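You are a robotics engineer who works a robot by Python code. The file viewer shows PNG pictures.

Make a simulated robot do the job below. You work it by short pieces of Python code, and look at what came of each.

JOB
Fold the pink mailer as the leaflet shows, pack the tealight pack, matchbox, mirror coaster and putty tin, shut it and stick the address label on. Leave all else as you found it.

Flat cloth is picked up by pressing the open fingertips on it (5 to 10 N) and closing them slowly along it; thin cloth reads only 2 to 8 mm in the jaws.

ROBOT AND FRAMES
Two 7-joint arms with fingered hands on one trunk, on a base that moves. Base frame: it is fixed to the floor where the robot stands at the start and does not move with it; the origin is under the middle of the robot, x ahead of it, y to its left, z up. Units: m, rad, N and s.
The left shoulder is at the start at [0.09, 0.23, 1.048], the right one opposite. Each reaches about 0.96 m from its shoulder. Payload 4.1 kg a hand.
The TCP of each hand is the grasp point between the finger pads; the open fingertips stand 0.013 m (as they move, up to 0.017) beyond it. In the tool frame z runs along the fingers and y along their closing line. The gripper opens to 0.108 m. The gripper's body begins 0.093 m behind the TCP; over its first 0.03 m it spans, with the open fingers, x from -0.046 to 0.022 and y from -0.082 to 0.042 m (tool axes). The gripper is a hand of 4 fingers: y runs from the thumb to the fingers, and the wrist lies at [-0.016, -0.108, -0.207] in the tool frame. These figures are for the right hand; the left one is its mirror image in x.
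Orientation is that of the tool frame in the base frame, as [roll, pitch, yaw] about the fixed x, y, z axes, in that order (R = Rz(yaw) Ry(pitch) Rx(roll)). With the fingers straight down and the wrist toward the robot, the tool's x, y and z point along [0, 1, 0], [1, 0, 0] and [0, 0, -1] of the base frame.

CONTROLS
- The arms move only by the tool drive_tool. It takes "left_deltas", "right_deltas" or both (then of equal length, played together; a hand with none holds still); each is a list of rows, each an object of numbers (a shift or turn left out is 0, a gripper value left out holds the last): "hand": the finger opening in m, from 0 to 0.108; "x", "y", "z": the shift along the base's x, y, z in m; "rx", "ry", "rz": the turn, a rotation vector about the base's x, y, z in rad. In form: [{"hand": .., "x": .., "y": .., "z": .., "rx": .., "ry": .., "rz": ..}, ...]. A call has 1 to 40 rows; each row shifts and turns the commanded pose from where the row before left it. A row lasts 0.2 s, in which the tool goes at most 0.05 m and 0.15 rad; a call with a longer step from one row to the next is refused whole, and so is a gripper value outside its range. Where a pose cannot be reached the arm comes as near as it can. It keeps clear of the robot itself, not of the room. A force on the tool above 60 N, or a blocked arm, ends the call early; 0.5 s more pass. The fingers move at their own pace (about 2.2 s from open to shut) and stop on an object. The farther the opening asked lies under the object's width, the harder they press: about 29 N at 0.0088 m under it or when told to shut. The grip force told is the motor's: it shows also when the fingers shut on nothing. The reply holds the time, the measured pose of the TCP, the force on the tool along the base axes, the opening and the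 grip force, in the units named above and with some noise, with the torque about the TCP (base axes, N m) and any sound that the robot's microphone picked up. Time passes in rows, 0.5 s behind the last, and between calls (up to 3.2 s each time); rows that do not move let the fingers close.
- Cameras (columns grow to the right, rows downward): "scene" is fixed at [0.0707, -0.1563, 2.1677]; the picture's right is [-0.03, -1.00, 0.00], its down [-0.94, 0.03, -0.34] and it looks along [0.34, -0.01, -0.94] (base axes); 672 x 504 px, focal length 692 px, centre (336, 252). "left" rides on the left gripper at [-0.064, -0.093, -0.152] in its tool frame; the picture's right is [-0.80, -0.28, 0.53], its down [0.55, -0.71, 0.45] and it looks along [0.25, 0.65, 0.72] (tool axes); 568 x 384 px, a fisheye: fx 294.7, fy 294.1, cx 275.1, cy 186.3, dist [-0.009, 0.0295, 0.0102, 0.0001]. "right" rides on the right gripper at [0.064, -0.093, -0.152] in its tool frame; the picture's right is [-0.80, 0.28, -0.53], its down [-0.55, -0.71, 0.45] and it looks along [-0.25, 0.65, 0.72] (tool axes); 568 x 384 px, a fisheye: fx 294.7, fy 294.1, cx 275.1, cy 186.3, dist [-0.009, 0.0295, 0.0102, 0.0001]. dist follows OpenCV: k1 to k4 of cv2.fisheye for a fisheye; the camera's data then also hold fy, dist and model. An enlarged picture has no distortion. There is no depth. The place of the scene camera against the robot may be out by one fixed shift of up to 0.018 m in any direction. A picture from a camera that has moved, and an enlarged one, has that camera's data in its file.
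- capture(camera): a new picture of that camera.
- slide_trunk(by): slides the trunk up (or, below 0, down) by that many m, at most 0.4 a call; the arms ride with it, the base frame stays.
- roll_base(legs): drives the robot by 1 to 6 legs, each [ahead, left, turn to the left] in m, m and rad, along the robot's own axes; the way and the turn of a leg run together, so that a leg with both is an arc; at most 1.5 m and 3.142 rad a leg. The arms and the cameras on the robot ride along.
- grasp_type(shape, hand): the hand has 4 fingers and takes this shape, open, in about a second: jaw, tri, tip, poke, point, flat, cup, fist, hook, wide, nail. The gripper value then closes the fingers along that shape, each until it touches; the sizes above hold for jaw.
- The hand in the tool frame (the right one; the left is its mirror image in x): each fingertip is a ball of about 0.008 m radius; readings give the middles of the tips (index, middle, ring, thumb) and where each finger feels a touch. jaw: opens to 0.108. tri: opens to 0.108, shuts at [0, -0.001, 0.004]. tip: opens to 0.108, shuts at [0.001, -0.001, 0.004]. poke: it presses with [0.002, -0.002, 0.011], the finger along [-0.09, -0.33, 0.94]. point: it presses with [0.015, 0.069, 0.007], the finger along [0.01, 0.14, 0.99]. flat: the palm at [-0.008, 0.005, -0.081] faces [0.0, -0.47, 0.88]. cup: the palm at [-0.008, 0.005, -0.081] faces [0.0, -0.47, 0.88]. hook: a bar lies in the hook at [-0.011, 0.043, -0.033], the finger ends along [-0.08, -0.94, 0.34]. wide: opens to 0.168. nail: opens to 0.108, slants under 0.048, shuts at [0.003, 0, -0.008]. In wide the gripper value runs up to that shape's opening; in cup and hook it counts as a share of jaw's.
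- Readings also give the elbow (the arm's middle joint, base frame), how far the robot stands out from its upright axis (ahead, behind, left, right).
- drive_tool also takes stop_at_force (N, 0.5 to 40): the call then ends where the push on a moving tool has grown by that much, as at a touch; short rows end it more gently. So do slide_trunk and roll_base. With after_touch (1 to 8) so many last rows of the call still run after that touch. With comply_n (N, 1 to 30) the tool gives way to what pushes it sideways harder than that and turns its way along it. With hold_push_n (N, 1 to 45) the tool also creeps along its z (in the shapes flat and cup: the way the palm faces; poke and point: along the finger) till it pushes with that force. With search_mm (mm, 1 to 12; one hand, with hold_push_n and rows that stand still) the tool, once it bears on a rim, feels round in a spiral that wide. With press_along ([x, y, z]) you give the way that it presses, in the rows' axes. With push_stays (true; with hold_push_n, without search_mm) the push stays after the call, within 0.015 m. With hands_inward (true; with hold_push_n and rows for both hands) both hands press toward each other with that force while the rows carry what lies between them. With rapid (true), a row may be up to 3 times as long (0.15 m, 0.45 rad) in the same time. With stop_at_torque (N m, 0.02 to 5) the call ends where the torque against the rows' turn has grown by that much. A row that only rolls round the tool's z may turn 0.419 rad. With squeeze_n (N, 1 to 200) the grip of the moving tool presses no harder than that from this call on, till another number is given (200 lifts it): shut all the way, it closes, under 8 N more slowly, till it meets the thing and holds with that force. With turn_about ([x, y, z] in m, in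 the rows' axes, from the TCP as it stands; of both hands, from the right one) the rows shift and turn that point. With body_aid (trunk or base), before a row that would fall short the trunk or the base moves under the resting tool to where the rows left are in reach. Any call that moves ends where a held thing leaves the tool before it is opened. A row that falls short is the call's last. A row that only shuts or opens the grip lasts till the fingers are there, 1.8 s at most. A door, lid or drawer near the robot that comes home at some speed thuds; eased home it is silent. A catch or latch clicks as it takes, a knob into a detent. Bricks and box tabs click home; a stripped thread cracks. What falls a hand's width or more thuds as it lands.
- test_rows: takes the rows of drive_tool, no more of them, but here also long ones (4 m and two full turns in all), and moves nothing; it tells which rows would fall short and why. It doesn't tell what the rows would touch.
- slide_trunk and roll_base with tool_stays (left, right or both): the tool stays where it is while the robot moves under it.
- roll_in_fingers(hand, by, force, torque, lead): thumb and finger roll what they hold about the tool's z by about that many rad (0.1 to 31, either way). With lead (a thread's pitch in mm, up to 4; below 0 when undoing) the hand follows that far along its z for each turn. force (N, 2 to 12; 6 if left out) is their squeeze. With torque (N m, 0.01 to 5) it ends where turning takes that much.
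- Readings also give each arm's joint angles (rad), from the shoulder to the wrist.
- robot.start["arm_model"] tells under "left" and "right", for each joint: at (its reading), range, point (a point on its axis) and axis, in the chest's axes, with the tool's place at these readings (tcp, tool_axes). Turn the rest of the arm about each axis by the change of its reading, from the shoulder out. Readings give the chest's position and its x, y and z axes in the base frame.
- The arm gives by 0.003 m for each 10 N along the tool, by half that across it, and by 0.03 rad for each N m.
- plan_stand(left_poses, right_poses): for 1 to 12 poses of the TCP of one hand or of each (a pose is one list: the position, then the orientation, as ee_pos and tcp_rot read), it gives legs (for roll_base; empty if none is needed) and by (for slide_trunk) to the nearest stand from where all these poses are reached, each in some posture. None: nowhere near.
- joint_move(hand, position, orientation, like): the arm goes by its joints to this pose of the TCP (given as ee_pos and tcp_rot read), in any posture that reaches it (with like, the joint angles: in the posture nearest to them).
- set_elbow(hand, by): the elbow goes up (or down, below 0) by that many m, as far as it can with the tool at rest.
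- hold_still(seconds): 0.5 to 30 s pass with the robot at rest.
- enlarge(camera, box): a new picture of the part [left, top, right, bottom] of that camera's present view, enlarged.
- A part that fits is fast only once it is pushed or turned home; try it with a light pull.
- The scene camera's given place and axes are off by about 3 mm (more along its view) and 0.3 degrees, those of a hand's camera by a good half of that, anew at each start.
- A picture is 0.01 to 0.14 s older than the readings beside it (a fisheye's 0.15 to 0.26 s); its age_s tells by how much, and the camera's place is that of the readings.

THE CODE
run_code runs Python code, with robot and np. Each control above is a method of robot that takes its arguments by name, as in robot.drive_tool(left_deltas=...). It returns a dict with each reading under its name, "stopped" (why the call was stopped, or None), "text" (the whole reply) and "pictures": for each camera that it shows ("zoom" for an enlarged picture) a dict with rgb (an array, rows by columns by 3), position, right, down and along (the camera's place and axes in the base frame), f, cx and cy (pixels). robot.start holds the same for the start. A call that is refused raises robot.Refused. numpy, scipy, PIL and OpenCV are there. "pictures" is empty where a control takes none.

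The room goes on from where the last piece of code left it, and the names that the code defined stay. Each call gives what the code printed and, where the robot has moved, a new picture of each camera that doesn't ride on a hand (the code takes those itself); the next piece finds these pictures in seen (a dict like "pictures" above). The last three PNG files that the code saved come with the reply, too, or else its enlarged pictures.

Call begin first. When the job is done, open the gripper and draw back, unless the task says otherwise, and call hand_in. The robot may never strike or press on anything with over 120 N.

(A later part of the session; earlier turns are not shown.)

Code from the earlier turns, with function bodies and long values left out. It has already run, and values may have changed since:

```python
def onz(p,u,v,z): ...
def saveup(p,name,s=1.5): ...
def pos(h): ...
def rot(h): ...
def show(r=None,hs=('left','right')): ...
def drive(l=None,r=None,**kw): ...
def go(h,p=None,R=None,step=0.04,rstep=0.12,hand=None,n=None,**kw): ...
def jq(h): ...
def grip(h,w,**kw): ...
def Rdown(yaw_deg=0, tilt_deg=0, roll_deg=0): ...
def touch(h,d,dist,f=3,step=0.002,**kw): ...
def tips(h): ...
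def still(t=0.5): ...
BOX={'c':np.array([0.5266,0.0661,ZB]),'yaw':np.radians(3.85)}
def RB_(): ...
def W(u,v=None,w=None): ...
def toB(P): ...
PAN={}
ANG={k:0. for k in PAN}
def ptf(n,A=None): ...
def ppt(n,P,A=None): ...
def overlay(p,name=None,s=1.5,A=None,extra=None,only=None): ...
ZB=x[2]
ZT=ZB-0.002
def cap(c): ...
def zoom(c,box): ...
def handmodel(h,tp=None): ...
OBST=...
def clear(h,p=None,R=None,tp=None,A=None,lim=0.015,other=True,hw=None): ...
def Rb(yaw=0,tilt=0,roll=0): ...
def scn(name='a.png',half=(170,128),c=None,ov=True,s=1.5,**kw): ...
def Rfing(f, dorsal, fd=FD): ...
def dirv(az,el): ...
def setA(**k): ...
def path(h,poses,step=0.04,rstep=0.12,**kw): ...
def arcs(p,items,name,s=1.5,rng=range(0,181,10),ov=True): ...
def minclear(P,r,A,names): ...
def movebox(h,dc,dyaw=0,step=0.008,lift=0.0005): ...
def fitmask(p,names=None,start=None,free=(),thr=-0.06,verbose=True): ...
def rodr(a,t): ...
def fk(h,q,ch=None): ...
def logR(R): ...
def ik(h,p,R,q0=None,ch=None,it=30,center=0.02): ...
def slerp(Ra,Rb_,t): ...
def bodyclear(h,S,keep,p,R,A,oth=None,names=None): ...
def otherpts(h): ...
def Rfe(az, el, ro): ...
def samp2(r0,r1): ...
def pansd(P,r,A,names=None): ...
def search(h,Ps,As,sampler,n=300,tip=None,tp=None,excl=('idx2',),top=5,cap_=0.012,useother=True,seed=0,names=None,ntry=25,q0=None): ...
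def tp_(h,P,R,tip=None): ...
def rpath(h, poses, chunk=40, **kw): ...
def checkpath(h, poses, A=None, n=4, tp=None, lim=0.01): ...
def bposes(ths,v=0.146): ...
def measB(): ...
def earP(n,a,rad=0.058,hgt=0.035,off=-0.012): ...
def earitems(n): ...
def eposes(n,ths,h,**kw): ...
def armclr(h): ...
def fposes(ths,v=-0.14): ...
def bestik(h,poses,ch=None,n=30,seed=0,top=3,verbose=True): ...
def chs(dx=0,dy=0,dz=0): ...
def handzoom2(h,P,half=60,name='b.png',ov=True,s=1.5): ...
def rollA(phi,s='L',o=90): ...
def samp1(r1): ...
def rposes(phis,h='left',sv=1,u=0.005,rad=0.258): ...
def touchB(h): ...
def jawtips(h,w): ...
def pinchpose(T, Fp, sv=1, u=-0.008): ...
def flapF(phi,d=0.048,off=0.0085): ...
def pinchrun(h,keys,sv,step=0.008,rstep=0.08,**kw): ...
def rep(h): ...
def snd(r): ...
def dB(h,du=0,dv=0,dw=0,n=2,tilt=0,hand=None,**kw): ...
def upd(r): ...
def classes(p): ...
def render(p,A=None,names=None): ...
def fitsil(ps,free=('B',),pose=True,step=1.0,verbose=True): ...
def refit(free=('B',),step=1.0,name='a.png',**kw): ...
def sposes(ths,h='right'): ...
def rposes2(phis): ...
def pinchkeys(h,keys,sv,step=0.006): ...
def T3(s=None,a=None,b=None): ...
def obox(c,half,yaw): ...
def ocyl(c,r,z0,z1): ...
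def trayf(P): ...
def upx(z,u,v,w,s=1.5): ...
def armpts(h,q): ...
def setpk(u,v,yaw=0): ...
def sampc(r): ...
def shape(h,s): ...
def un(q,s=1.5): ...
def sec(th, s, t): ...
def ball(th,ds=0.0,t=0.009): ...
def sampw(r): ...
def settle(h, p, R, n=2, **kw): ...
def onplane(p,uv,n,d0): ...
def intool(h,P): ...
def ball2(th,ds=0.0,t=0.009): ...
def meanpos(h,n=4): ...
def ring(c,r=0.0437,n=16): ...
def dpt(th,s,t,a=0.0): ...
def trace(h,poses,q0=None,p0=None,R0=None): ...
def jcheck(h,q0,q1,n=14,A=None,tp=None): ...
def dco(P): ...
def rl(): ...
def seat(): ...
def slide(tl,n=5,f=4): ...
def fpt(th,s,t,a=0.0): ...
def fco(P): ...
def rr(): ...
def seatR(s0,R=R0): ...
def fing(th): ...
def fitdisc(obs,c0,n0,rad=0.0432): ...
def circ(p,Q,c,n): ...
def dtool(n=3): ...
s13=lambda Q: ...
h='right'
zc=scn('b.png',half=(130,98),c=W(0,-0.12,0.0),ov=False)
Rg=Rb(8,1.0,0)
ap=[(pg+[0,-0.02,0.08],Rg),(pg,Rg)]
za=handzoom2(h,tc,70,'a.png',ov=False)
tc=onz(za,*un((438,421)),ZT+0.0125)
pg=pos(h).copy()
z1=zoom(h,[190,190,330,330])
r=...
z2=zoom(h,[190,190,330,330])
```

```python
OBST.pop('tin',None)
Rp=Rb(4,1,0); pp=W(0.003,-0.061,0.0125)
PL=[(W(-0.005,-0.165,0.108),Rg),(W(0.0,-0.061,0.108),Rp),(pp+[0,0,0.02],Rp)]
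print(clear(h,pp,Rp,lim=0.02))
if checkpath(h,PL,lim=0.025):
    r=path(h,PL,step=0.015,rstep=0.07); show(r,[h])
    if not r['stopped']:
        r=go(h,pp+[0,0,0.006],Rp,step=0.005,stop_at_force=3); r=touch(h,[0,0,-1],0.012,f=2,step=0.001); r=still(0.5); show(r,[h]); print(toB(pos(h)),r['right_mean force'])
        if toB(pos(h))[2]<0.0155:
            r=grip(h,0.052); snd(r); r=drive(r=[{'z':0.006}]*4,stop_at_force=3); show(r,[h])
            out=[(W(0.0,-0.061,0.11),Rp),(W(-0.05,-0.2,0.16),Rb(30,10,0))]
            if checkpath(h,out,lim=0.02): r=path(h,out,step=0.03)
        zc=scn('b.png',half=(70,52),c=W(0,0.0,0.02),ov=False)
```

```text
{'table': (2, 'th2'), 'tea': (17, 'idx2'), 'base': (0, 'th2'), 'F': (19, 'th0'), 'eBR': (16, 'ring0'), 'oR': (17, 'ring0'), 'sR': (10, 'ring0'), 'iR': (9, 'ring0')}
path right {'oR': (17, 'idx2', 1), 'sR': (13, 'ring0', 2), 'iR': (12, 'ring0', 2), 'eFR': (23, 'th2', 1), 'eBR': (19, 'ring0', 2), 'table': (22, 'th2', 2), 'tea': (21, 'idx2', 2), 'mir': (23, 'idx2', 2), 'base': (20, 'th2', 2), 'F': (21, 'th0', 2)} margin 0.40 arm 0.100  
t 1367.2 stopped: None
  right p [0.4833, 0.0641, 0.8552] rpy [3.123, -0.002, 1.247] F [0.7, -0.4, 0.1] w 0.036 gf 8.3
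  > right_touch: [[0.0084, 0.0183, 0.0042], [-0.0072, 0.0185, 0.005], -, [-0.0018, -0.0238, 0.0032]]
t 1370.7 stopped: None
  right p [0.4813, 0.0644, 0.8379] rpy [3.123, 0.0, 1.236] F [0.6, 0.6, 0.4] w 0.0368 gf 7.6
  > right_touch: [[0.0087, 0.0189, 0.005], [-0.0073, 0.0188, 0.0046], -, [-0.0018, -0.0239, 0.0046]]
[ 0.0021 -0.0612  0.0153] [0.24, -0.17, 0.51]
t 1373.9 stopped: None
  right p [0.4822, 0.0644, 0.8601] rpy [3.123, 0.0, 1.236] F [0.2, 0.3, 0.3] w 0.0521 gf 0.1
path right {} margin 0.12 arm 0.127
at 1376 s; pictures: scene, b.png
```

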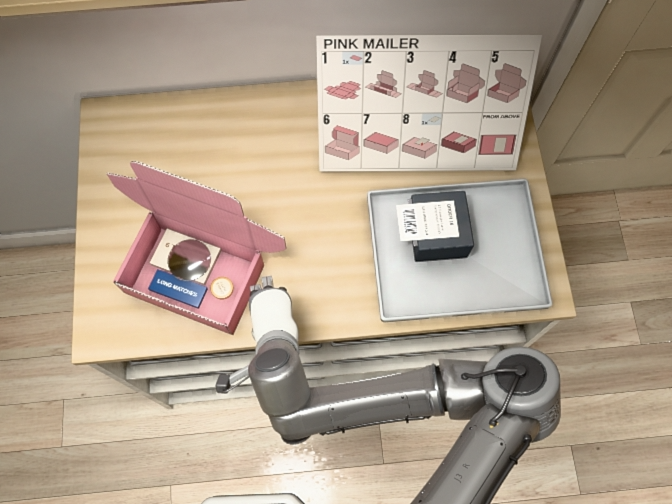

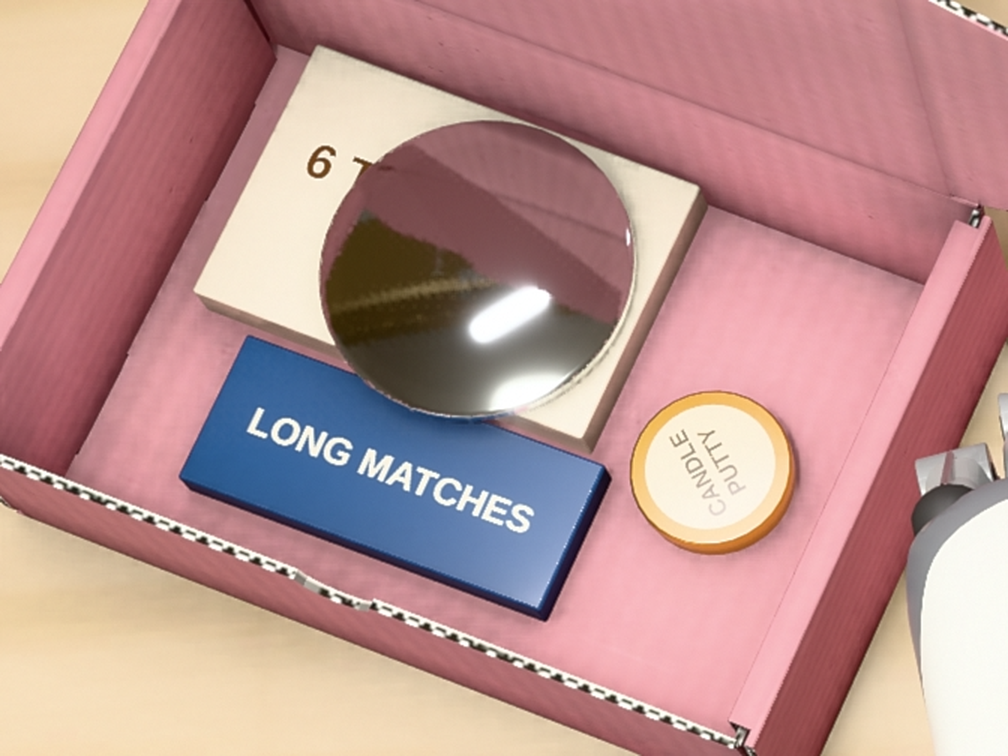

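```python
OBST['tin']=ocyl(W(0.0,-0.0615,0),0.022,ZB,ZB+0.0125)
for n in ['B','lid','T','wR','F']: print(n,{k:(np.round(v,4).tolist() if isinstance(v,np.ndarray) else v) for k,v in PAN[n].items()})
```

```text
B {'par': 'base', 'poly': [[0.0769, -0.1155, 0.0], [0.1546, -0.1155, 0.0], [0.1546, 0.1155, 0.0], [0.0769, 0.1155, 0.0]], 'hp': [0.0769, 0.0, 0.0], 'ax': [0.0, -1.0, 0.0]}
lid {'par': 'B', 'poly': [[0.1546, -0.1078, 0.0], [0.3043, -0.1078, 0.0], [0.3043, 0.1078, 0.0], [0.1546, 0.1078, 0.0]], 'hp': [0.1546, 0.0, 0.0], 'ax': [0.0, -1.0, 0.0]}
T {'par': 'lid', 'poly': [[0.3043, 0.1017, 0.0], [0.3582, 0.1017, 0.0], [0.3706, 0.0965, 0.0], [0.3758, 0.084, 0.0], [0.3758, -0.084, 0.0], [0.3706, -0.0965, 0.0], [0.3582, -0.1017, 0.0], [0.3043, -0.1017, 0.0]], 'hp': [0.3043, 0.0, 0.0], 'ax': [0.0, -1.0, 0.0]}
wR {'par': 'lid', 'poly': [[0.1577, -0.1078, 0.0], [0.1592, -0.1193, 0.0], [0.1647, -0.1304, 0.0], [0.1734, -0.1414, 0.0], [0.195, -0.1587, 0.0], [0.2199, -0.1756, 0.0], [0.2737, -0.1756, 0.0], [0.2979, -0.1078, 0.0]], 'hp': [0.0, -0.1078, 0.0], 'ax': [-1.0, 0.0, 0.0]}
F {'par': 'base', 'poly': [[-0.0769, -0.1155, 0.0], [-0.1546, -0.1155, 0.0], [-0.1546, 0.1155, 0.0], [-0.0769, 0.1155, 0.0]], 'hp': [-0.0769, 0.0, 0.0], 'ax': [0.0, 1.0, 0.0]}
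at 1376 s; pictures: none, as the robot has not moved
```

```python
r=go('right',[0.36,-0.25,1.02],Rdown(40,20,0))
h='left'; shape(h,'jaw'); grip(h,0.035,squeeze_n=200); r=still(0.5)
def Rwall(tilt=10): return Rb(0,tilt,0)
def fwall(v,w=0.054): return ppt('F',[-0.0769-w,v,-0.001])
Rw=Rwall(10); pw=fwall(0.045)-Rw@[0,0,0.0035]
ap=[(pw+RB_()@[-0.02,0.05,0.09],Rw),(pw+RB_()@[-0.002,0,0.045],Rw),(pw,Rw)]
ok=checkpath(h,ap,lim=0.02); trace(h,ap)
if ok:
    r=path(h,ap[:2],step=0.03); r=go(h,pw,Rw,step=0.008,stop_at_force=3); show(r,[h])
    r=grip(h,0.0,squeeze_n=14); rep(h)
```

```text
path left {'F': (15, 'ring2', 2)} margin 0.28 arm 0.170  
[0.449 0.248 0.97 ] [ 0.78  1.03 -1.05  2.16  0.49 -1.02  1.02] err 0.000 mg 0.28
[0.446 0.195 0.925] [ 0.76  0.87 -1.11  2.08  0.35 -1.07  1.07] err 0.000 mg 0.38
[0.447 0.194 0.88 ] [ 0.69  0.82 -1.13  2.    0.27 -1.    1.06] err 0.000 mg 0.47
t 1390.3 stopped: None
  left p [0.4497, 0.1941, 0.88] rpy [2.966, 0.001, 1.171] F [0.8, 0.9, -0.3] w 0.0353 gf 0.1
  w 0.0003 gf 13.6 F [0.25, 0.22, 1.19] idx [-0.0748  0.0355  0.0547] th [-0.0882  0.0438  0.0554] touch [array([-0.0808,  0.036 ,  0.0552]), array([-0.0807,  0.0545,  0.0566]), array([-0.0805,  0.0719,  0.0595]), array([-0.0833,  0.0446,  0.0544])]
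at 1393 s; pictures: scene
```

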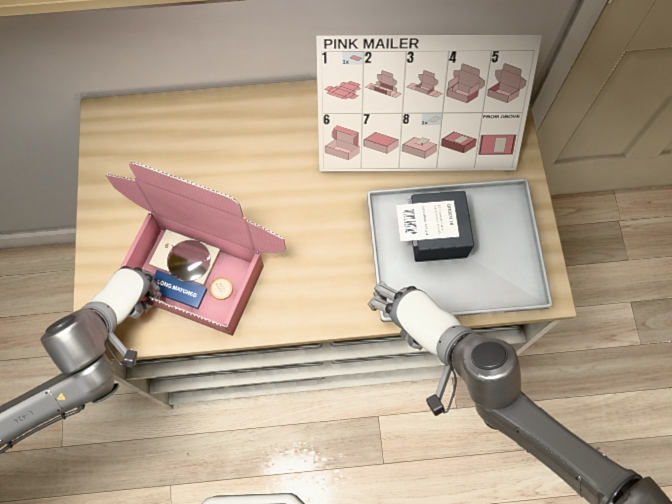

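```python
GOODS={'tea':('box',[0.033,0.034,0.008],[0.04,0.06,0.008]),'mat':('box',[-0.034,0.021,0.006],[0.022,0.0545,0.006]),'mir':('cyl',[0.028,0.024],0.044,0.016,0.022),'tin':('cyl',[0.0,-0.0615],0.022,0,0.0125)}
def setgoods():
    for k,g in GOODS.items(): OBST[k]=obox(W(*g[1]),g[2],BOX['yaw']) if g[0]=='box' else ocyl(W(*g[1],0),g[2],ZB+g[3],ZB+g[4])
r=drive(l=[dict(x=0.002*np.cos(BOX['yaw']),y=0.002*np.sin(BOX['yaw']))])
r=movebox(h,[0.016,0.004],0.21); show(r,[h]); r=movebox(h,[0.0,0.0],0.21); show(r,[h]); rep(h)
refit(free=('B',),name='a.png'); ANG['B']-=0.7; setgoods(); print(BOX,jq(h))
```

```text
t 1395.3 stopped: None
  left p [0.4532, 0.184, 0.8815] rpy [2.967, -0.002, 1.378] F [0.1, -1.1, -0.2] w 0.0003 gf 14.3
  > left_touch: [[-0.0076, -0.0033, 0.0009], [0.0111, -0.0018, 0.004], [0.0284, -0.0009, 0.0002], [-0.0009, -0.0071, 0.0046]]
t 1397.4 stopped: None
  left p [0.4418, 0.169, 0.8829] rpy [2.972, -0.002, 1.583] F [-0.4, -0.1, -2.0] w 0.0003 gf 13.7
  > left_touch: [[-0.0074, -0.0029, 0.0011], [0.0103, -0.0017, 0.0036], [0.0282, -0.0002, -0.0001], [-0.0015, -0.0054, 0.004]]
  w 0.0003 gf 13.9 F [0.08, -0.49, -1.55] idx [-0.0738  0.0368  0.0569] th [-0.0886  0.0447  0.054 ] touch [array([-0.0795,  0.0371,  0.0585]), array([-0.0783,  0.0551,  0.0569]), array([-0.0766,  0.0732,  0.0605]), array([-0.0814,  0.0435,  0.055 ])]
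sil [0.5148 0.1188] -0.0635 {'B': np.float64(88.3)}
{'c': array([0.5148, 0.1188, 0.8226]), 'yaw': np.float64(-0.06353014921981052)} [ 0.518  0.48  -0.923  1.953 -0.03  -1.457  1.14 ]
at 1398 s; pictures: scene, a.png
```

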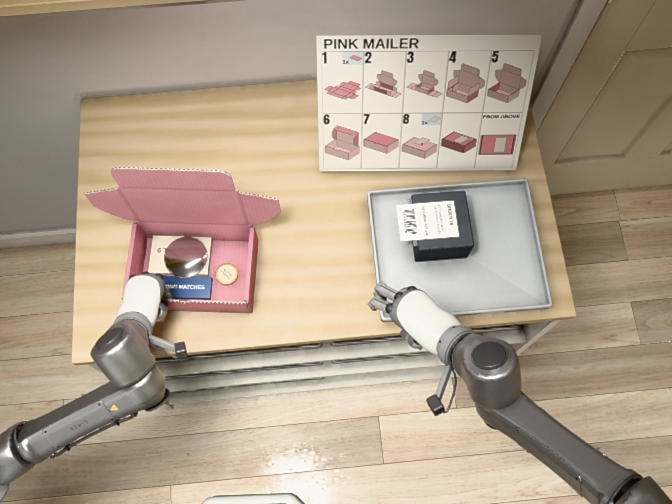

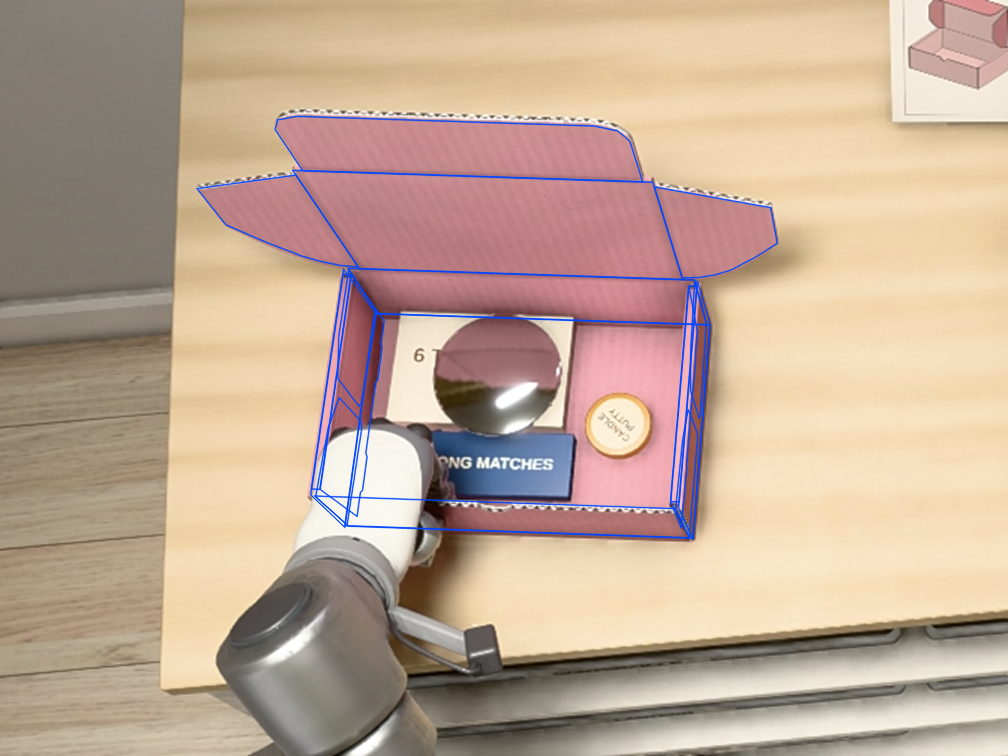

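```python
h='left'; r=go(h,pos(h)-[0,0,0.003],step=0.002); r=grip(h,0.03); r=still(0.5)
refit(free=('B',),name=None); ANG['B']-=0.7; setgoods()
Rw=Rwall(12); pw=fwall(-0.066,0.056)-Rw@[0,0,0.0035]+RB_()@[-0.002,0,0]
print(clear(h,pw,Rw,lim=0.02))
r=go(h,fwall(0.045,0.056)-Rw@[0,0,0.0035]+RB_()@[-0.002,0,0],Rw,step=0.005); r=go(h,pw,Rw,step=0.02,stop_at_force=3); r=grip(h,0.0,squeeze_n=18); rep(h)
h='right'; shape(h,'tip'); grip(h,0.034,squeeze_n=200); r=still(0.6); TP=np.array(r['right_fingertips']); print(r['right_grip_width'],TP)
def claw(tau,beta,opt=1,lA=0.010,vA=-0.086,gap=0.0,A0=None,tp=None):
    tp=TP if tp is None else tp
    A=dict(A0 or ANG); A['T']=tau; Rn,t0=ptf('T',A); Rn=RB_()@Rn
    a,b=(tp[3],tp[0]) if opt==1 else (tp[0],tp[3]); L=np.linalg.norm(b-a); dn=0.0165-gap
    be=np.radians(beta); s=np.sqrt(L*L-dn*dn)
    ab=Rn@np.array([s*np.cos(be),s*np.sin(be),-dn]); z=Rn@np.array([-np.sin(be),np.cos(be),0])
    def fr(y,z): y=y/np.linalg.norm(y); z=z-y*(y@z); z/=np.linalg.norm(z); return np.c_[np.cross(y,z),y,z]
    R=fr(ab,z)@fr(b-a,np.array([0,0,1.])).T
    PA=ppt('T',[0.3043+lA,vA,0.0075-gap/2],A); return (PA-R@a,R),A
for opt in (1,2):
  for beta in (10,25,35):
    cs=[claw(t,beta,opt) for t in (0,25,50,75,95,112)]
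    S,nm=handmodel(h,TP); keep=~np.isin(nm,['idx2','th2']); oth=otherpts(h)
    print(opt,beta,[round(bodyclear(h,S,keep,*c[0],c[1],oth)*1000) for c in cs],clear(h,*cs[-1][0],TP,cs[-1][1],lim=0.004))
    bestik(h,[c[0] for c in cs],n=14,top=2)
```

```text
sil [0.5153 0.119 ] -0.0567 {'B': np.float64(88.9)}
{'F': (10, 'mid2')}
  w 0.0007 gf 18.5 F [0.33, -0.51, -0.23] idx [-0.0742 -0.0716  0.0548] th [-0.0879 -0.0651  0.0542] touch [array([-0.0798, -0.0724,  0.0549]), array([-0.0796, -0.055 ,  0.0553]), array([-0.0799, -0.0371,  0.0592]), array([-0.083 , -0.0659,  0.0546])]
0.0328 [[-0.0001  0.025   0.0049]
 [-0.0093 -0.0038 -0.0508]
 [-0.027  -0.0083 -0.0597]
 [-0.0014 -0.0266  0.0032]]
1 10 [-1, -1, -1, -6, -13, -12] {'lid': (-9, 'th2'), 'wR': (-11, 'th0'), 'T': (-1, 'idx2')}
1 25 [-2, -2, -2, -2, -3, -8] {'lid': (-6, 'th1'), 'wR': (-8, 'th1'), 'T': (-1, 'idx2')}
  mg 0.50 arm 0.091 [ 1.24  0.72 -1.71  1.12  0.88  0.98  0.99] [ 1.05  0.52 -1.4   0.67  0.11  1.51 -0.58]
  mg 0.36 arm 0.091 [ 0.85  0.39 -0.51  0.8  -0.55  1.04  1.68] [ 0.94  0.35 -0.67  0.49 -0.58  1.64 -0.38]
1 35 [-2, -2, -2, -2, -2, -3] {'lid': (-3, 'th2'), 'wR': (-3, 'th1'), 'T': (-1, 'idx1')}
  mg 0.72 arm 0.087 [ 1.1   0.7  -1.32  1.07  0.25  0.79  1.35] [ 0.85  0.5  -0.94  0.85 -0.22  1.29 -0.49]
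  mg 0.05 arm 0.087 [ 0.82  0.3  -0.03  1.23  1.75 -1.14 -0.79] [ 0.73  0.15  0.19  1.13  1.84 -1.59 -2.95]
2 10 [0, 0, 0, -3, -5, -8] {'lid': (-8, 'idx1'), 'wR': (-8, 'idx1'), 'T': (-1, 'th2')}
  mg 0.65 arm 0.127 [ 1.52  0.63 -1.92  0.71 -0.21  1.32 -1.31] [ 1.12  0.83 -1.64  1.36 -1.46 -0.66 -1.73]
  mg 0.33 arm 0.120 [ 1.17  0.47 -0.5   1.02  1.66 -1.67  2.5 ] [ 0.44  0.4  -0.54  1.65  0.49 -0.16  1.69]
2 25 [0, 0, 0, 0, 0, -3] {'lid': (-3, 'idx1'), 'wR': (-3, 'idx1'), 'T': (-1, 'th2')}
  mg 0.26 arm 0.108 [ 1.28  0.45 -0.64  0.99  1.57 -1.75  2.6 ] [ 0.32  0.08 -0.36  1.59 -0.16 -0.17  2.02]
  mg 0.10 arm 0.113 [ 1.63  0.55 -2.02  0.64 -0.35  1.38 -1.15] [ 1.26  0.73 -1.98  1.48 -0.92 -1.1  -1.96]
2 35 [0, 0, 0, 0, 0, 0] {'lid': (-2, 'idx2'), 'wR': (0, 'idx1'), 'T': (-1, 'th2'), 'other': (7, 'wrist', 'cam')}
  mg 0.14 arm 0.106 [ 1.36  0.41 -0.75  0.93  1.52 -1.81  2.64] [ 0.28 -0.16 -0.2   1.51 -0.61 -0.1   2.25]
  mg 0.06 arm 0.106 [ 1.75  0.45 -2.34  0.61 -0.18  1.42 -1.14] [ 1.28  0.65 -2.02  1.52 -0.71 -1.31 -2.03]
at 1414 s; pictures: scene, 1448_zoom.png
```

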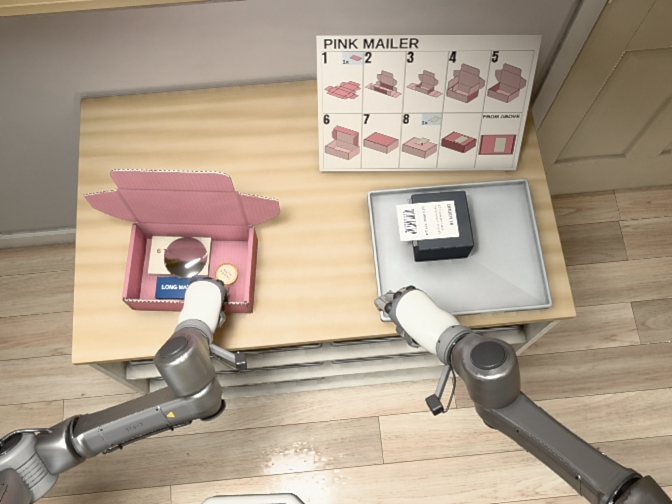

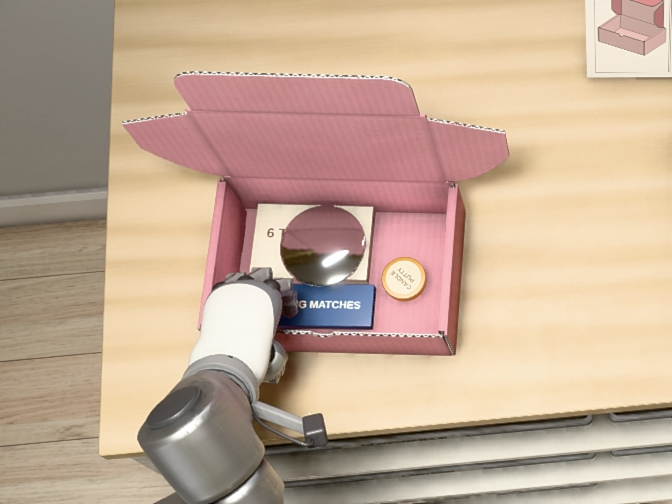

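```python
taus=[0,10,20,30,42,54,66,78,90,100,110]; betas=np.interp(taus,[0,25,90,110],[8,10,30,35])
CS=[claw(t,b,1,lA=0.009,vA=-0.084) for t,b in zip(taus,betas)]
S,nm=handmodel(h,TP); keep=~np.isin(nm,['idx2','th2']); oth=otherpts(h)
print([round(bodyclear(h,S,keep,*c[0],c[1],oth)*1000) for c in CS])
o=bestik(h,[c[0] for c in CS],n=16,top=3)
c0=claw(0,8,1,lA=0.009,vA=-0.084,gap=-0.012)[0]; pre=(c0[0]-c0[1][:,2]*0.05+[0,0,0.006],c0[1]); print(toB(pre[0]),clear(h,*pre,TP,lim=0.02),clear(h,*c0,TP,lim=0.01))
ap=[(np.array([0.45,-0.15,1.06]),slerp(rot(h),c0[1],0.6)),pre]
checkpath(h,ap,lim=0.03); q=trace(h,ap+[c0]+[c[0] for c in CS[::2]])
```

```text
[-2, -2, -2, -2, -2, -2, -2, -2, -2, -2, -4]
  mg 0.55 arm 0.081 [ 1.01  0.55 -1.34  0.89  0.68  1.15  1.11] [ 0.89  0.55 -1.09  0.9  -0.06  1.24 -0.52]
  mg 0.10 arm 0.081 [ 0.81  0.16  0.26  0.95  2.05 -1.27 -1.11] [ 0.73  0.15  0.19  1.14  1.84 -1.58 -2.91]
[ 0.0814 -0.1346  0.2708] {} {'lid': (8, 'th2'), 'T': (5, 'idx2')}
path right {'lid': (28, 'th2', 1), 'wR': (29, 'th2', 1), 'T': (22, 'idx2', 1)} margin 0.42 arm 0.086  
[ 0.45 -0.15  1.06] [ 0.49  1.2  -0.87  1.76  0.2   0.49  1.39] err 0.000 mg 0.42
[ 0.589 -0.02   1.093] [ 0.84  0.65 -1.02  1.1   0.44  0.87  1.41] err 0.000 mg 0.81
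[0.593 0.03  1.082] [ 0.86  0.56 -1.03  1.06  0.44  0.83  1.36] err 0.000 mg 0.96
[0.592 0.03  1.085] [ 0.93  0.48 -1.07  0.82  0.39  1.13  1.24] err 0.000 mg 0.78
[0.581 0.031 1.083] [ 0.98  0.42 -1.11  0.63  0.33  1.38  1.  ] err 0.000 mg 0.59
[0.569 0.035 1.076] [ 1.    0.45 -1.14  0.63  0.22  1.46  0.67] err 0.000 mg 0.55
[0.561 0.038 1.064] [ 0.97  0.52 -1.12  0.78  0.07  1.38  0.27] err 0.000 mg 0.57
[0.559 0.042 1.051] [ 0.91  0.55 -1.06  0.89 -0.06  1.27 -0.13] err 0.000 mg 0.66
[0.562 0.043 1.04 ] [ 0.87  0.53 -1.01  0.88 -0.14  1.26 -0.49] err 0.000 mg 0.74
at 1414 s; pictures: none, as the robot has not moved
```

```python
r=path(h,ap,step=0.03); r=still(0.5); print(armclr(h),jq(h))
pr=cap('right'); overlay(pr,'a.png',2,only=['T','lid','wR','B'],extra=tips(h)[[0,3]])
z=scn('b.png',half=(110,82),c=W(0.05,-0.03,0.2)); overlay(cap('left'),'c.png',2,only=['T','lid','wR','B'])
```

```text
('label', 0.086) [ 0.833  0.642 -0.988  1.084  0.382  0.874  1.435]
at 1418 s; pictures: scene, a.png, b.png, c.png
```

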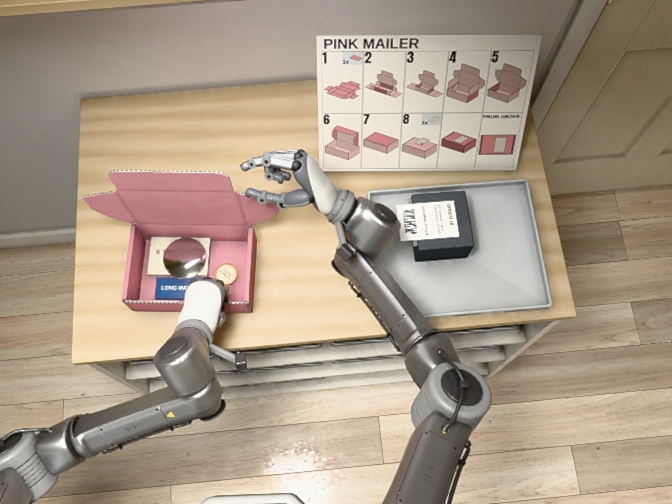

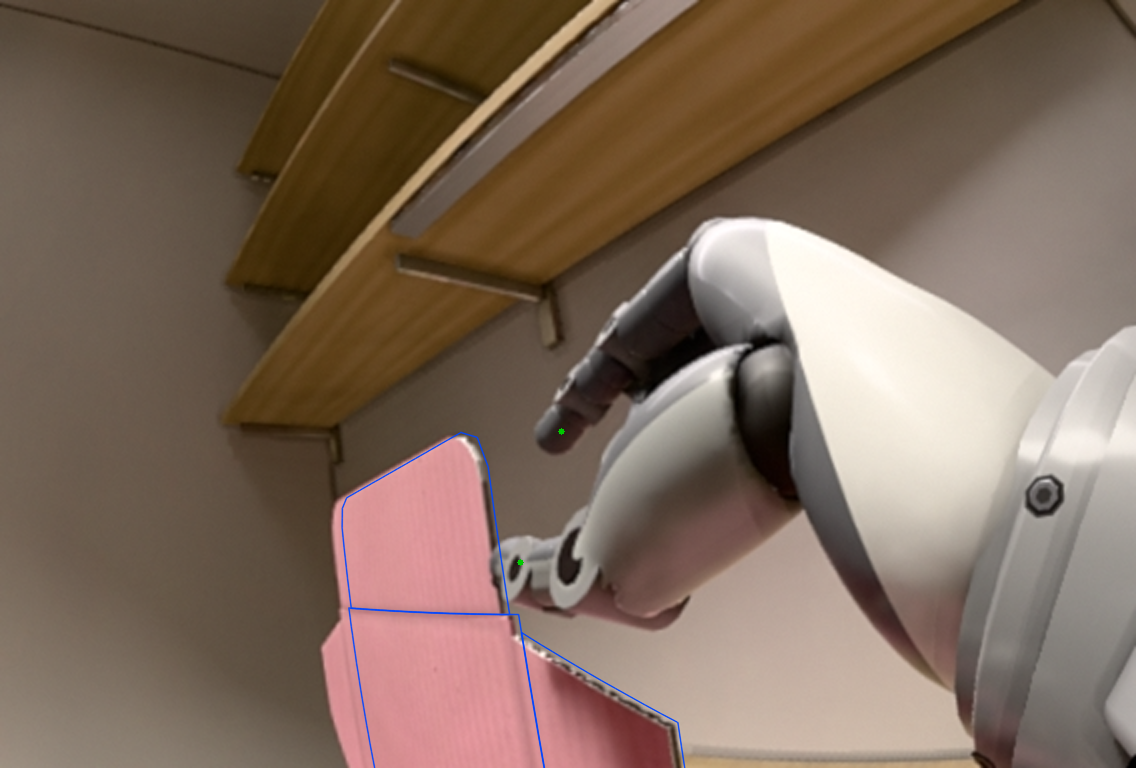

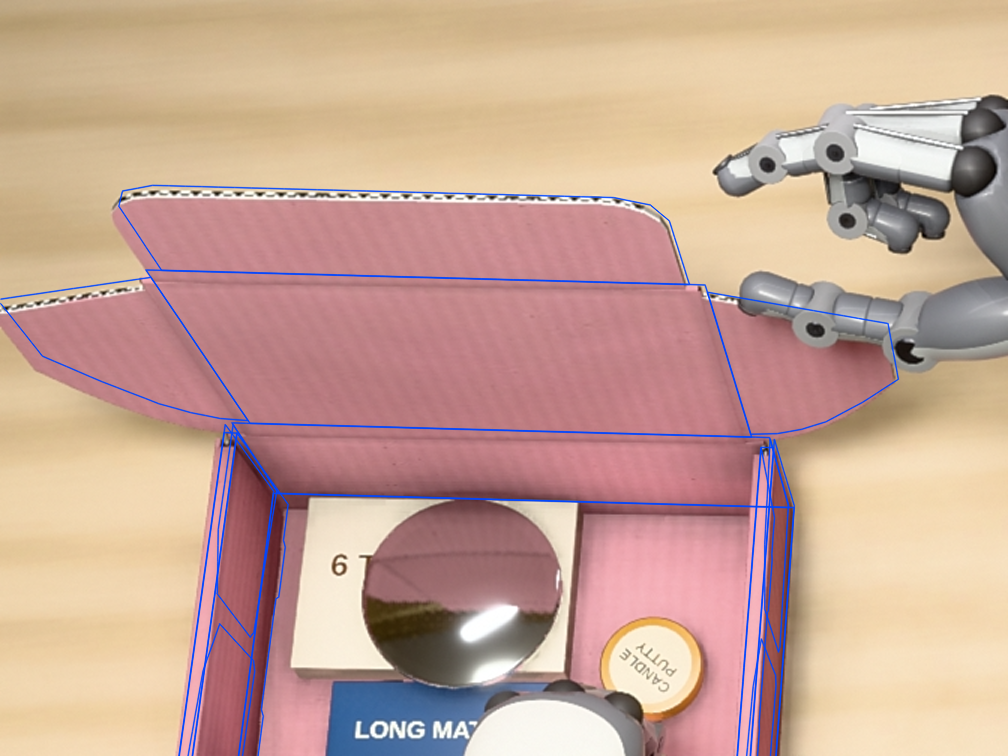

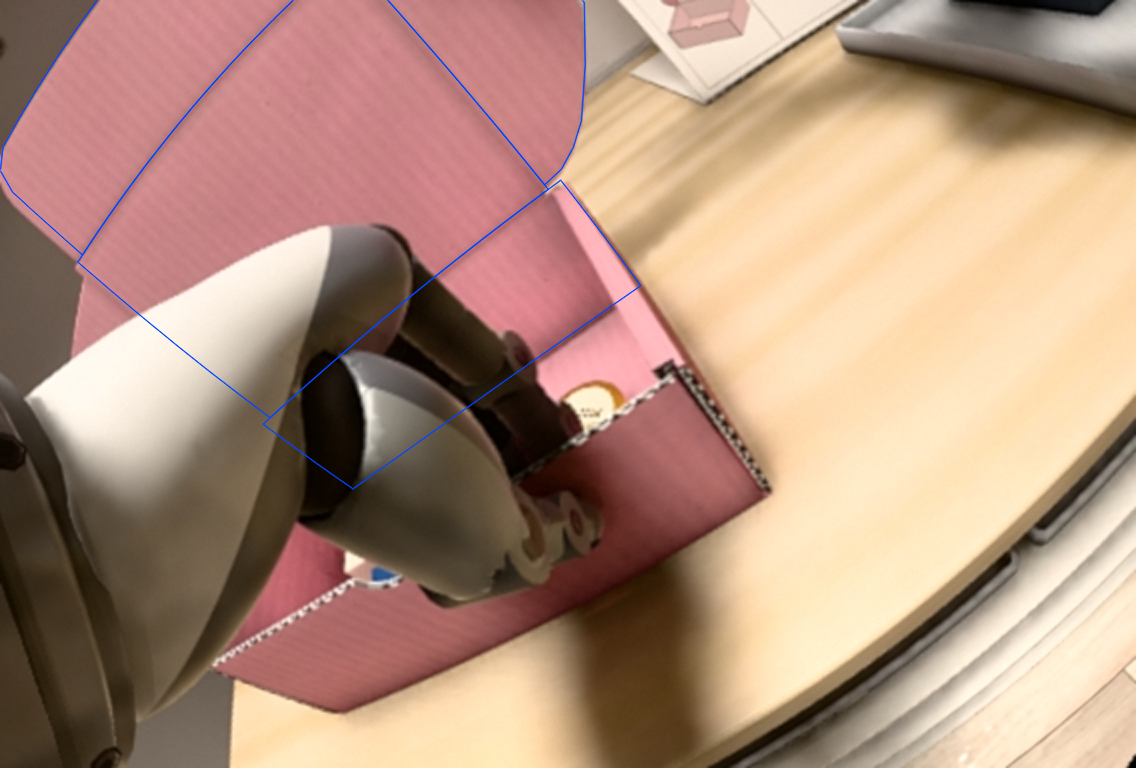

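```python
X=onplane(pr,un((545,295),2),np.array([1.,0,0]),0.99); print('shelf at wall',X); print(onz(pr,*un((222,420),2),X[2]),onz(pr,*un((640,0),2),X[2]))
fitsil(z,free=('B',),step=0.6); ANG['B']-=0.7; setgoods(); overlay(z,'b.png')
c0=claw(0,8,1,lA=0.009,vA=-0.084,gap=-0.012)[0]; pre=(c0[0]-c0[1][:,2]*0.04+[0,0,0.005],c0[1])
r=settle(h,*pre,step=0.01); r=go(h,*c0,step=0.006,stop_at_force=2); rep(h); print(r['stopped'])
overlay(cap('right'),'a.png',2,only=['T','lid','wR','B'],extra=tips(h)[[0,3]])
```

```text
shelf at wall [0.99   0.4071 1.425 ]
[0.6463 1.1139 1.425 ] [ 0.7399 -0.0293  1.425 ]
sil [0.5142 0.1195] -0.0384 {'B': np.float64(89.1)}
  w 0.0328 gf 0.0 F [0.06, 0.14, 0.0] idx [ 0.0977 -0.078   0.279 ] th [ 0.0687 -0.084   0.2368] touch []
None
at 1422 s; pictures: scene, b.png, a.png
```

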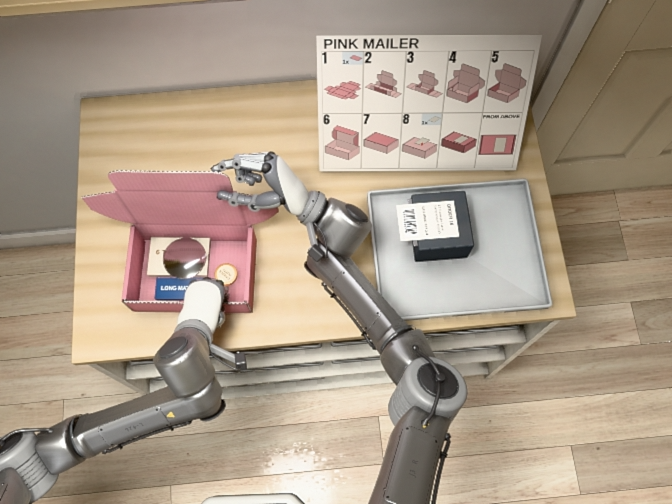

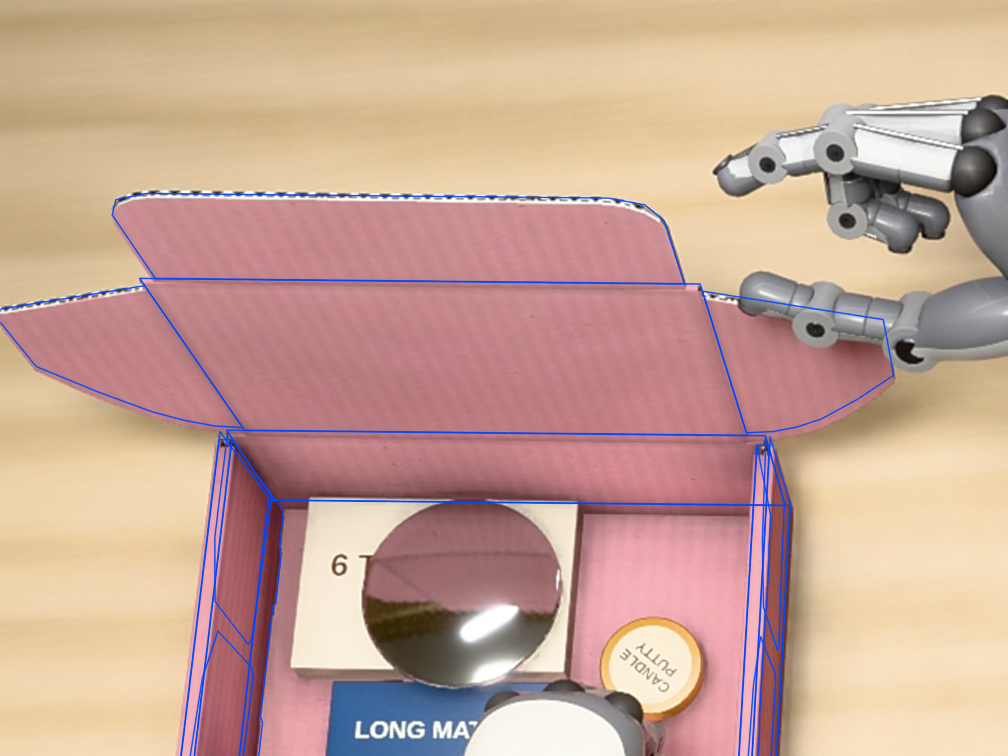

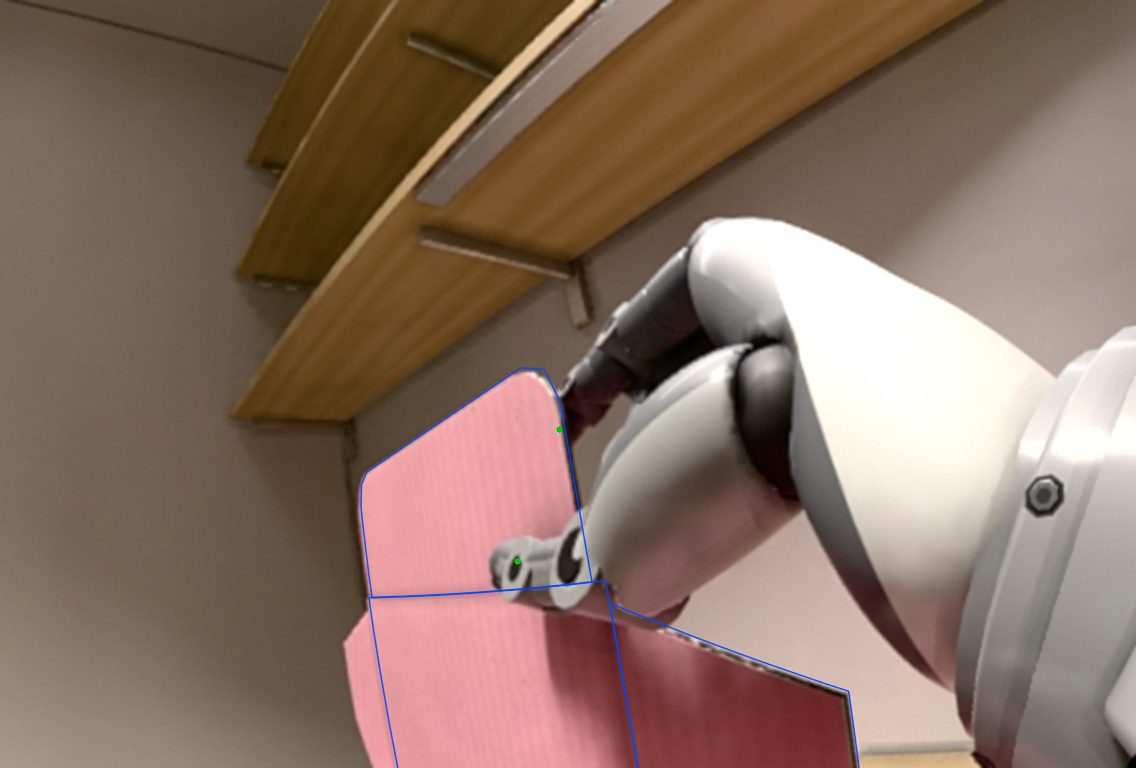

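```python
OBST['shelf']=obox([0.85,0.0,1.62],[0.17,1.2,0.215],0.0)
def cl(t): return claw(t,np.interp(t,[0,25,90,110,130],[8,10,30,35,35]),1,lA=0.009,vA=-0.084)[0]
def fold(ts,f=cl,hh='right'):
    for t in ts:
        r=rpath(hh,[f(t)],step=0.006,rstep=0.06); r=still(0.5); T=toB(tips(hh))
        print(t,'FR',r['right_mean force'],'FL',r['left_mean force'],'w',r[hh+'_grip_width'],'gf',r[hh+'_finger_force'],'idx',T[0],'th',T[3],[None if a is None else a.tolist() for a in touchB(hh)][::3]); snd(r)
        if np.linalg.norm(r[hh+'_mean force'])>9: break
fold([0,15,30,45])
overlay(cap('right'),'a.png',2,only=['T','lid','wR','B'],extra=tips(h)[[0,3]],A=setA(T=45)); z=scn('b.png',half=(130,98),c=W(0.03,-0.03,0.15),A=setA(T=45))
```

```text
0 FR [-0.29, 0.93, 0.0] FL [0.63, -0.68, 0.07] w 0.0362 gf 9.0 idx [ 0.0886 -0.0788  0.2822] th [ 0.0722 -0.0841  0.2349] [[0.0821, -0.078, 0.2828], [0.079, -0.0846, 0.2359]]
15 FR [-1.76, 0.38, 0.19] FL [1.76, -0.19, 0.06] w 0.0316 gf 0.6 idx [ 0.0758 -0.0765  0.2836] th [ 0.0727 -0.0832  0.2386] [[0.0704, -0.0773, 0.2817], [0.0775, -0.0825, 0.2392]]
30 FR [-1.6, 0.11, 0.09] FL [1.76, -0.37, 0.06] w 0.0321 gf 0.9 idx [ 0.0614 -0.0771  0.2799] th [ 0.0702 -0.0847  0.2356] [[0.0562, -0.0773, 0.278], [0.0751, -0.085, 0.2377]]
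45 FR [-1.66, -0.12, -0.07] FL [1.9, -0.07, 0.41] w 0.0322 gf 1.1 idx [ 0.0484 -0.0727  0.2734] th [ 0.0678 -0.0846  0.2304] [[0.0435, -0.0724, 0.2692], [0.0723, -0.0849, 0.2346]]
at 1430 s; pictures: scene, a.png, b.png
```

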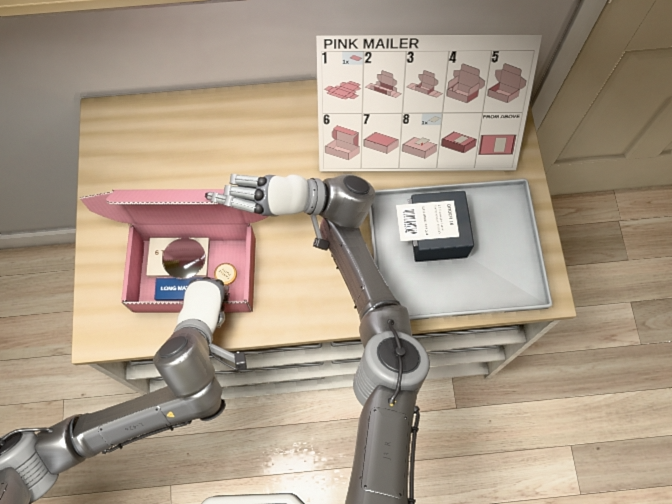

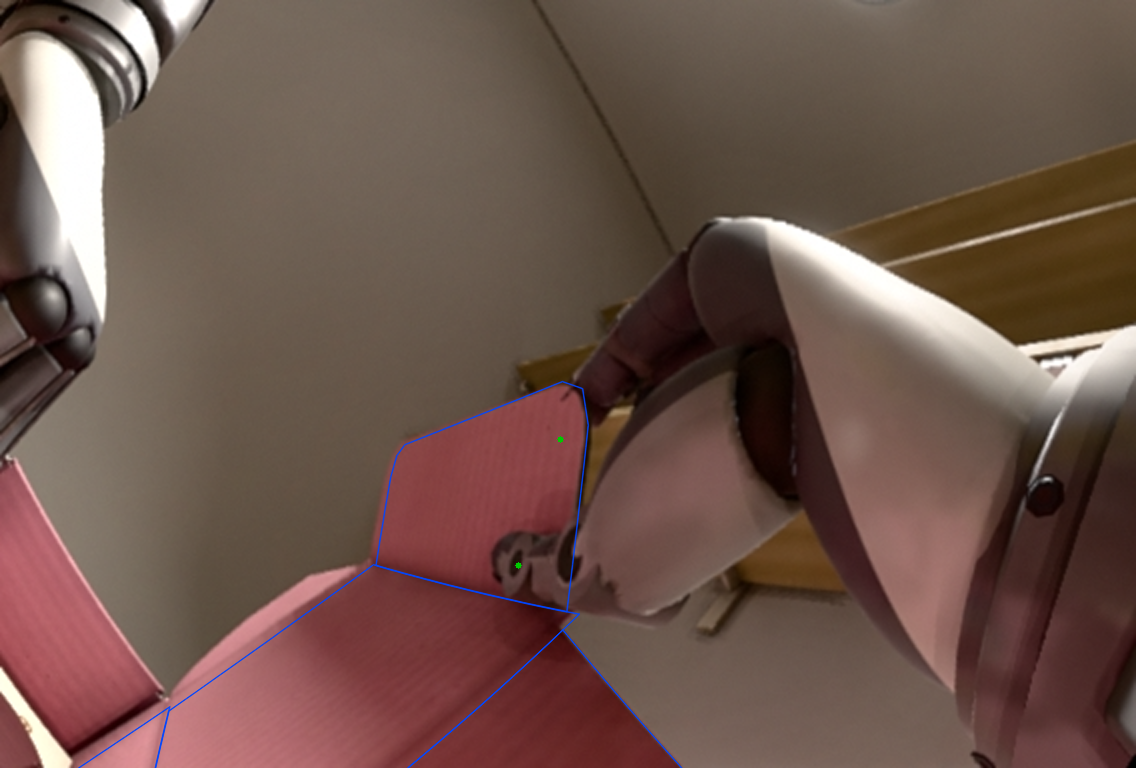

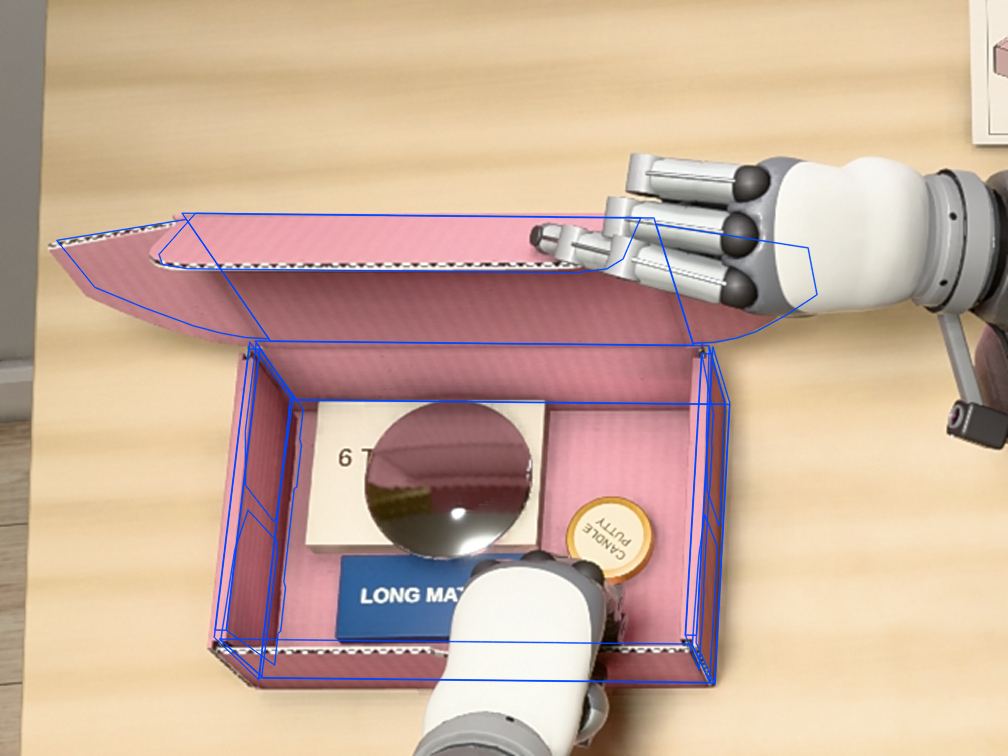

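```python
fold([60,75,88,99])
z=scn('b.png',half=(130,98),c=W(0.03,-0.03,0.15),A=setA(T=95)); overlay(cap('left'),'a.png',2,only=['T','lid','wR','B'],A=setA(T=95))
fold([85,70,58,48])
z2=scn('c.png',half=(130,98),c=W(0.03,-0.03,0.15),A=setA(T=58))
```

```text
60 FR [-1.66, -0.35, -0.28] FL [2.6, 0.42, 1.2] w 0.03 gf 1.2 idx [ 0.0392 -0.0658  0.2646] th [ 0.0673 -0.0827  0.2296] [[0.0351, -0.0664, 0.2603], [0.0706, -0.0822, 0.234]]
75 FR [-1.32, -0.23, 0.45] FL [2.21, -0.27, 0.35] w 0.0329 gf 1.6 idx [ 0.0325 -0.0628  0.2515] th [ 0.0681 -0.0827  0.2242] [[0.0302, -0.0637, 0.2464], [0.0702, -0.0827, 0.23]]
88 FR [-1.03, -0.46, 0.1] FL [1.74, -0.28, 1.22] w 0.0342 gf 1.3 idx [ 0.0293 -0.0589  0.2391] th [ 0.0704 -0.081   0.2219] [[0.0283, -0.0585, 0.2356], [0.0697, -0.0813, 0.2273]]
99 FR [-1.19, 0.13, -0.08] FL [0.81, 0.32, 1.09] w 0.0339 gf 0.4 idx [ 0.0252 -0.061   0.2299] th [ 0.0683 -0.0845  0.2204] [[0.0257, -0.0599, 0.225], [0.0673, -0.0846, 0.2254]]
85 FR [-0.89, 0.54, 0.31] FL [1.75, -0.58, 0.42] w 0.0333 gf 0.7 idx [ 0.0316 -0.059   0.2413] th [ 0.0712 -0.0823  0.2229] [[0.0298, -0.0612, 0.2369], [0.0706, -0.0826, 0.2285]]
70 FR [-0.06, 0.12, 0.01] FL [0.81, -0.79, -0.24] w 0.0333 gf 0.4 idx [ 0.034  -0.0632  0.2557] th [ 0.068  -0.083   0.2257] [[0.0304, -0.0643, 0.2495], [0.071, -0.0833, 0.2322]]
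58 FR [-0.32, 0.46, 0.01] FL [0.37, -0.71, 0.12] w 0.0332 gf 1.4 idx [ 0.0419 -0.0685  0.2624] th [ 0.0718 -0.0835  0.2257] [[0.0387, -0.0687, 0.2572], [0.0752, -0.0833, 0.2316]]
48 FR [-0.31, -0.29, -0.97] FL [0.22, -0.51, -0.01] w 0.0353 gf 0.0 idx [ 0.0428 -0.0707  0.268 ] th [ 0.0699 -0.0852  0.2284] [None, [0.0737, -0.0856, 0.2348]]
at 1445 s; pictures: scene, b.png, a.png, c.png
```

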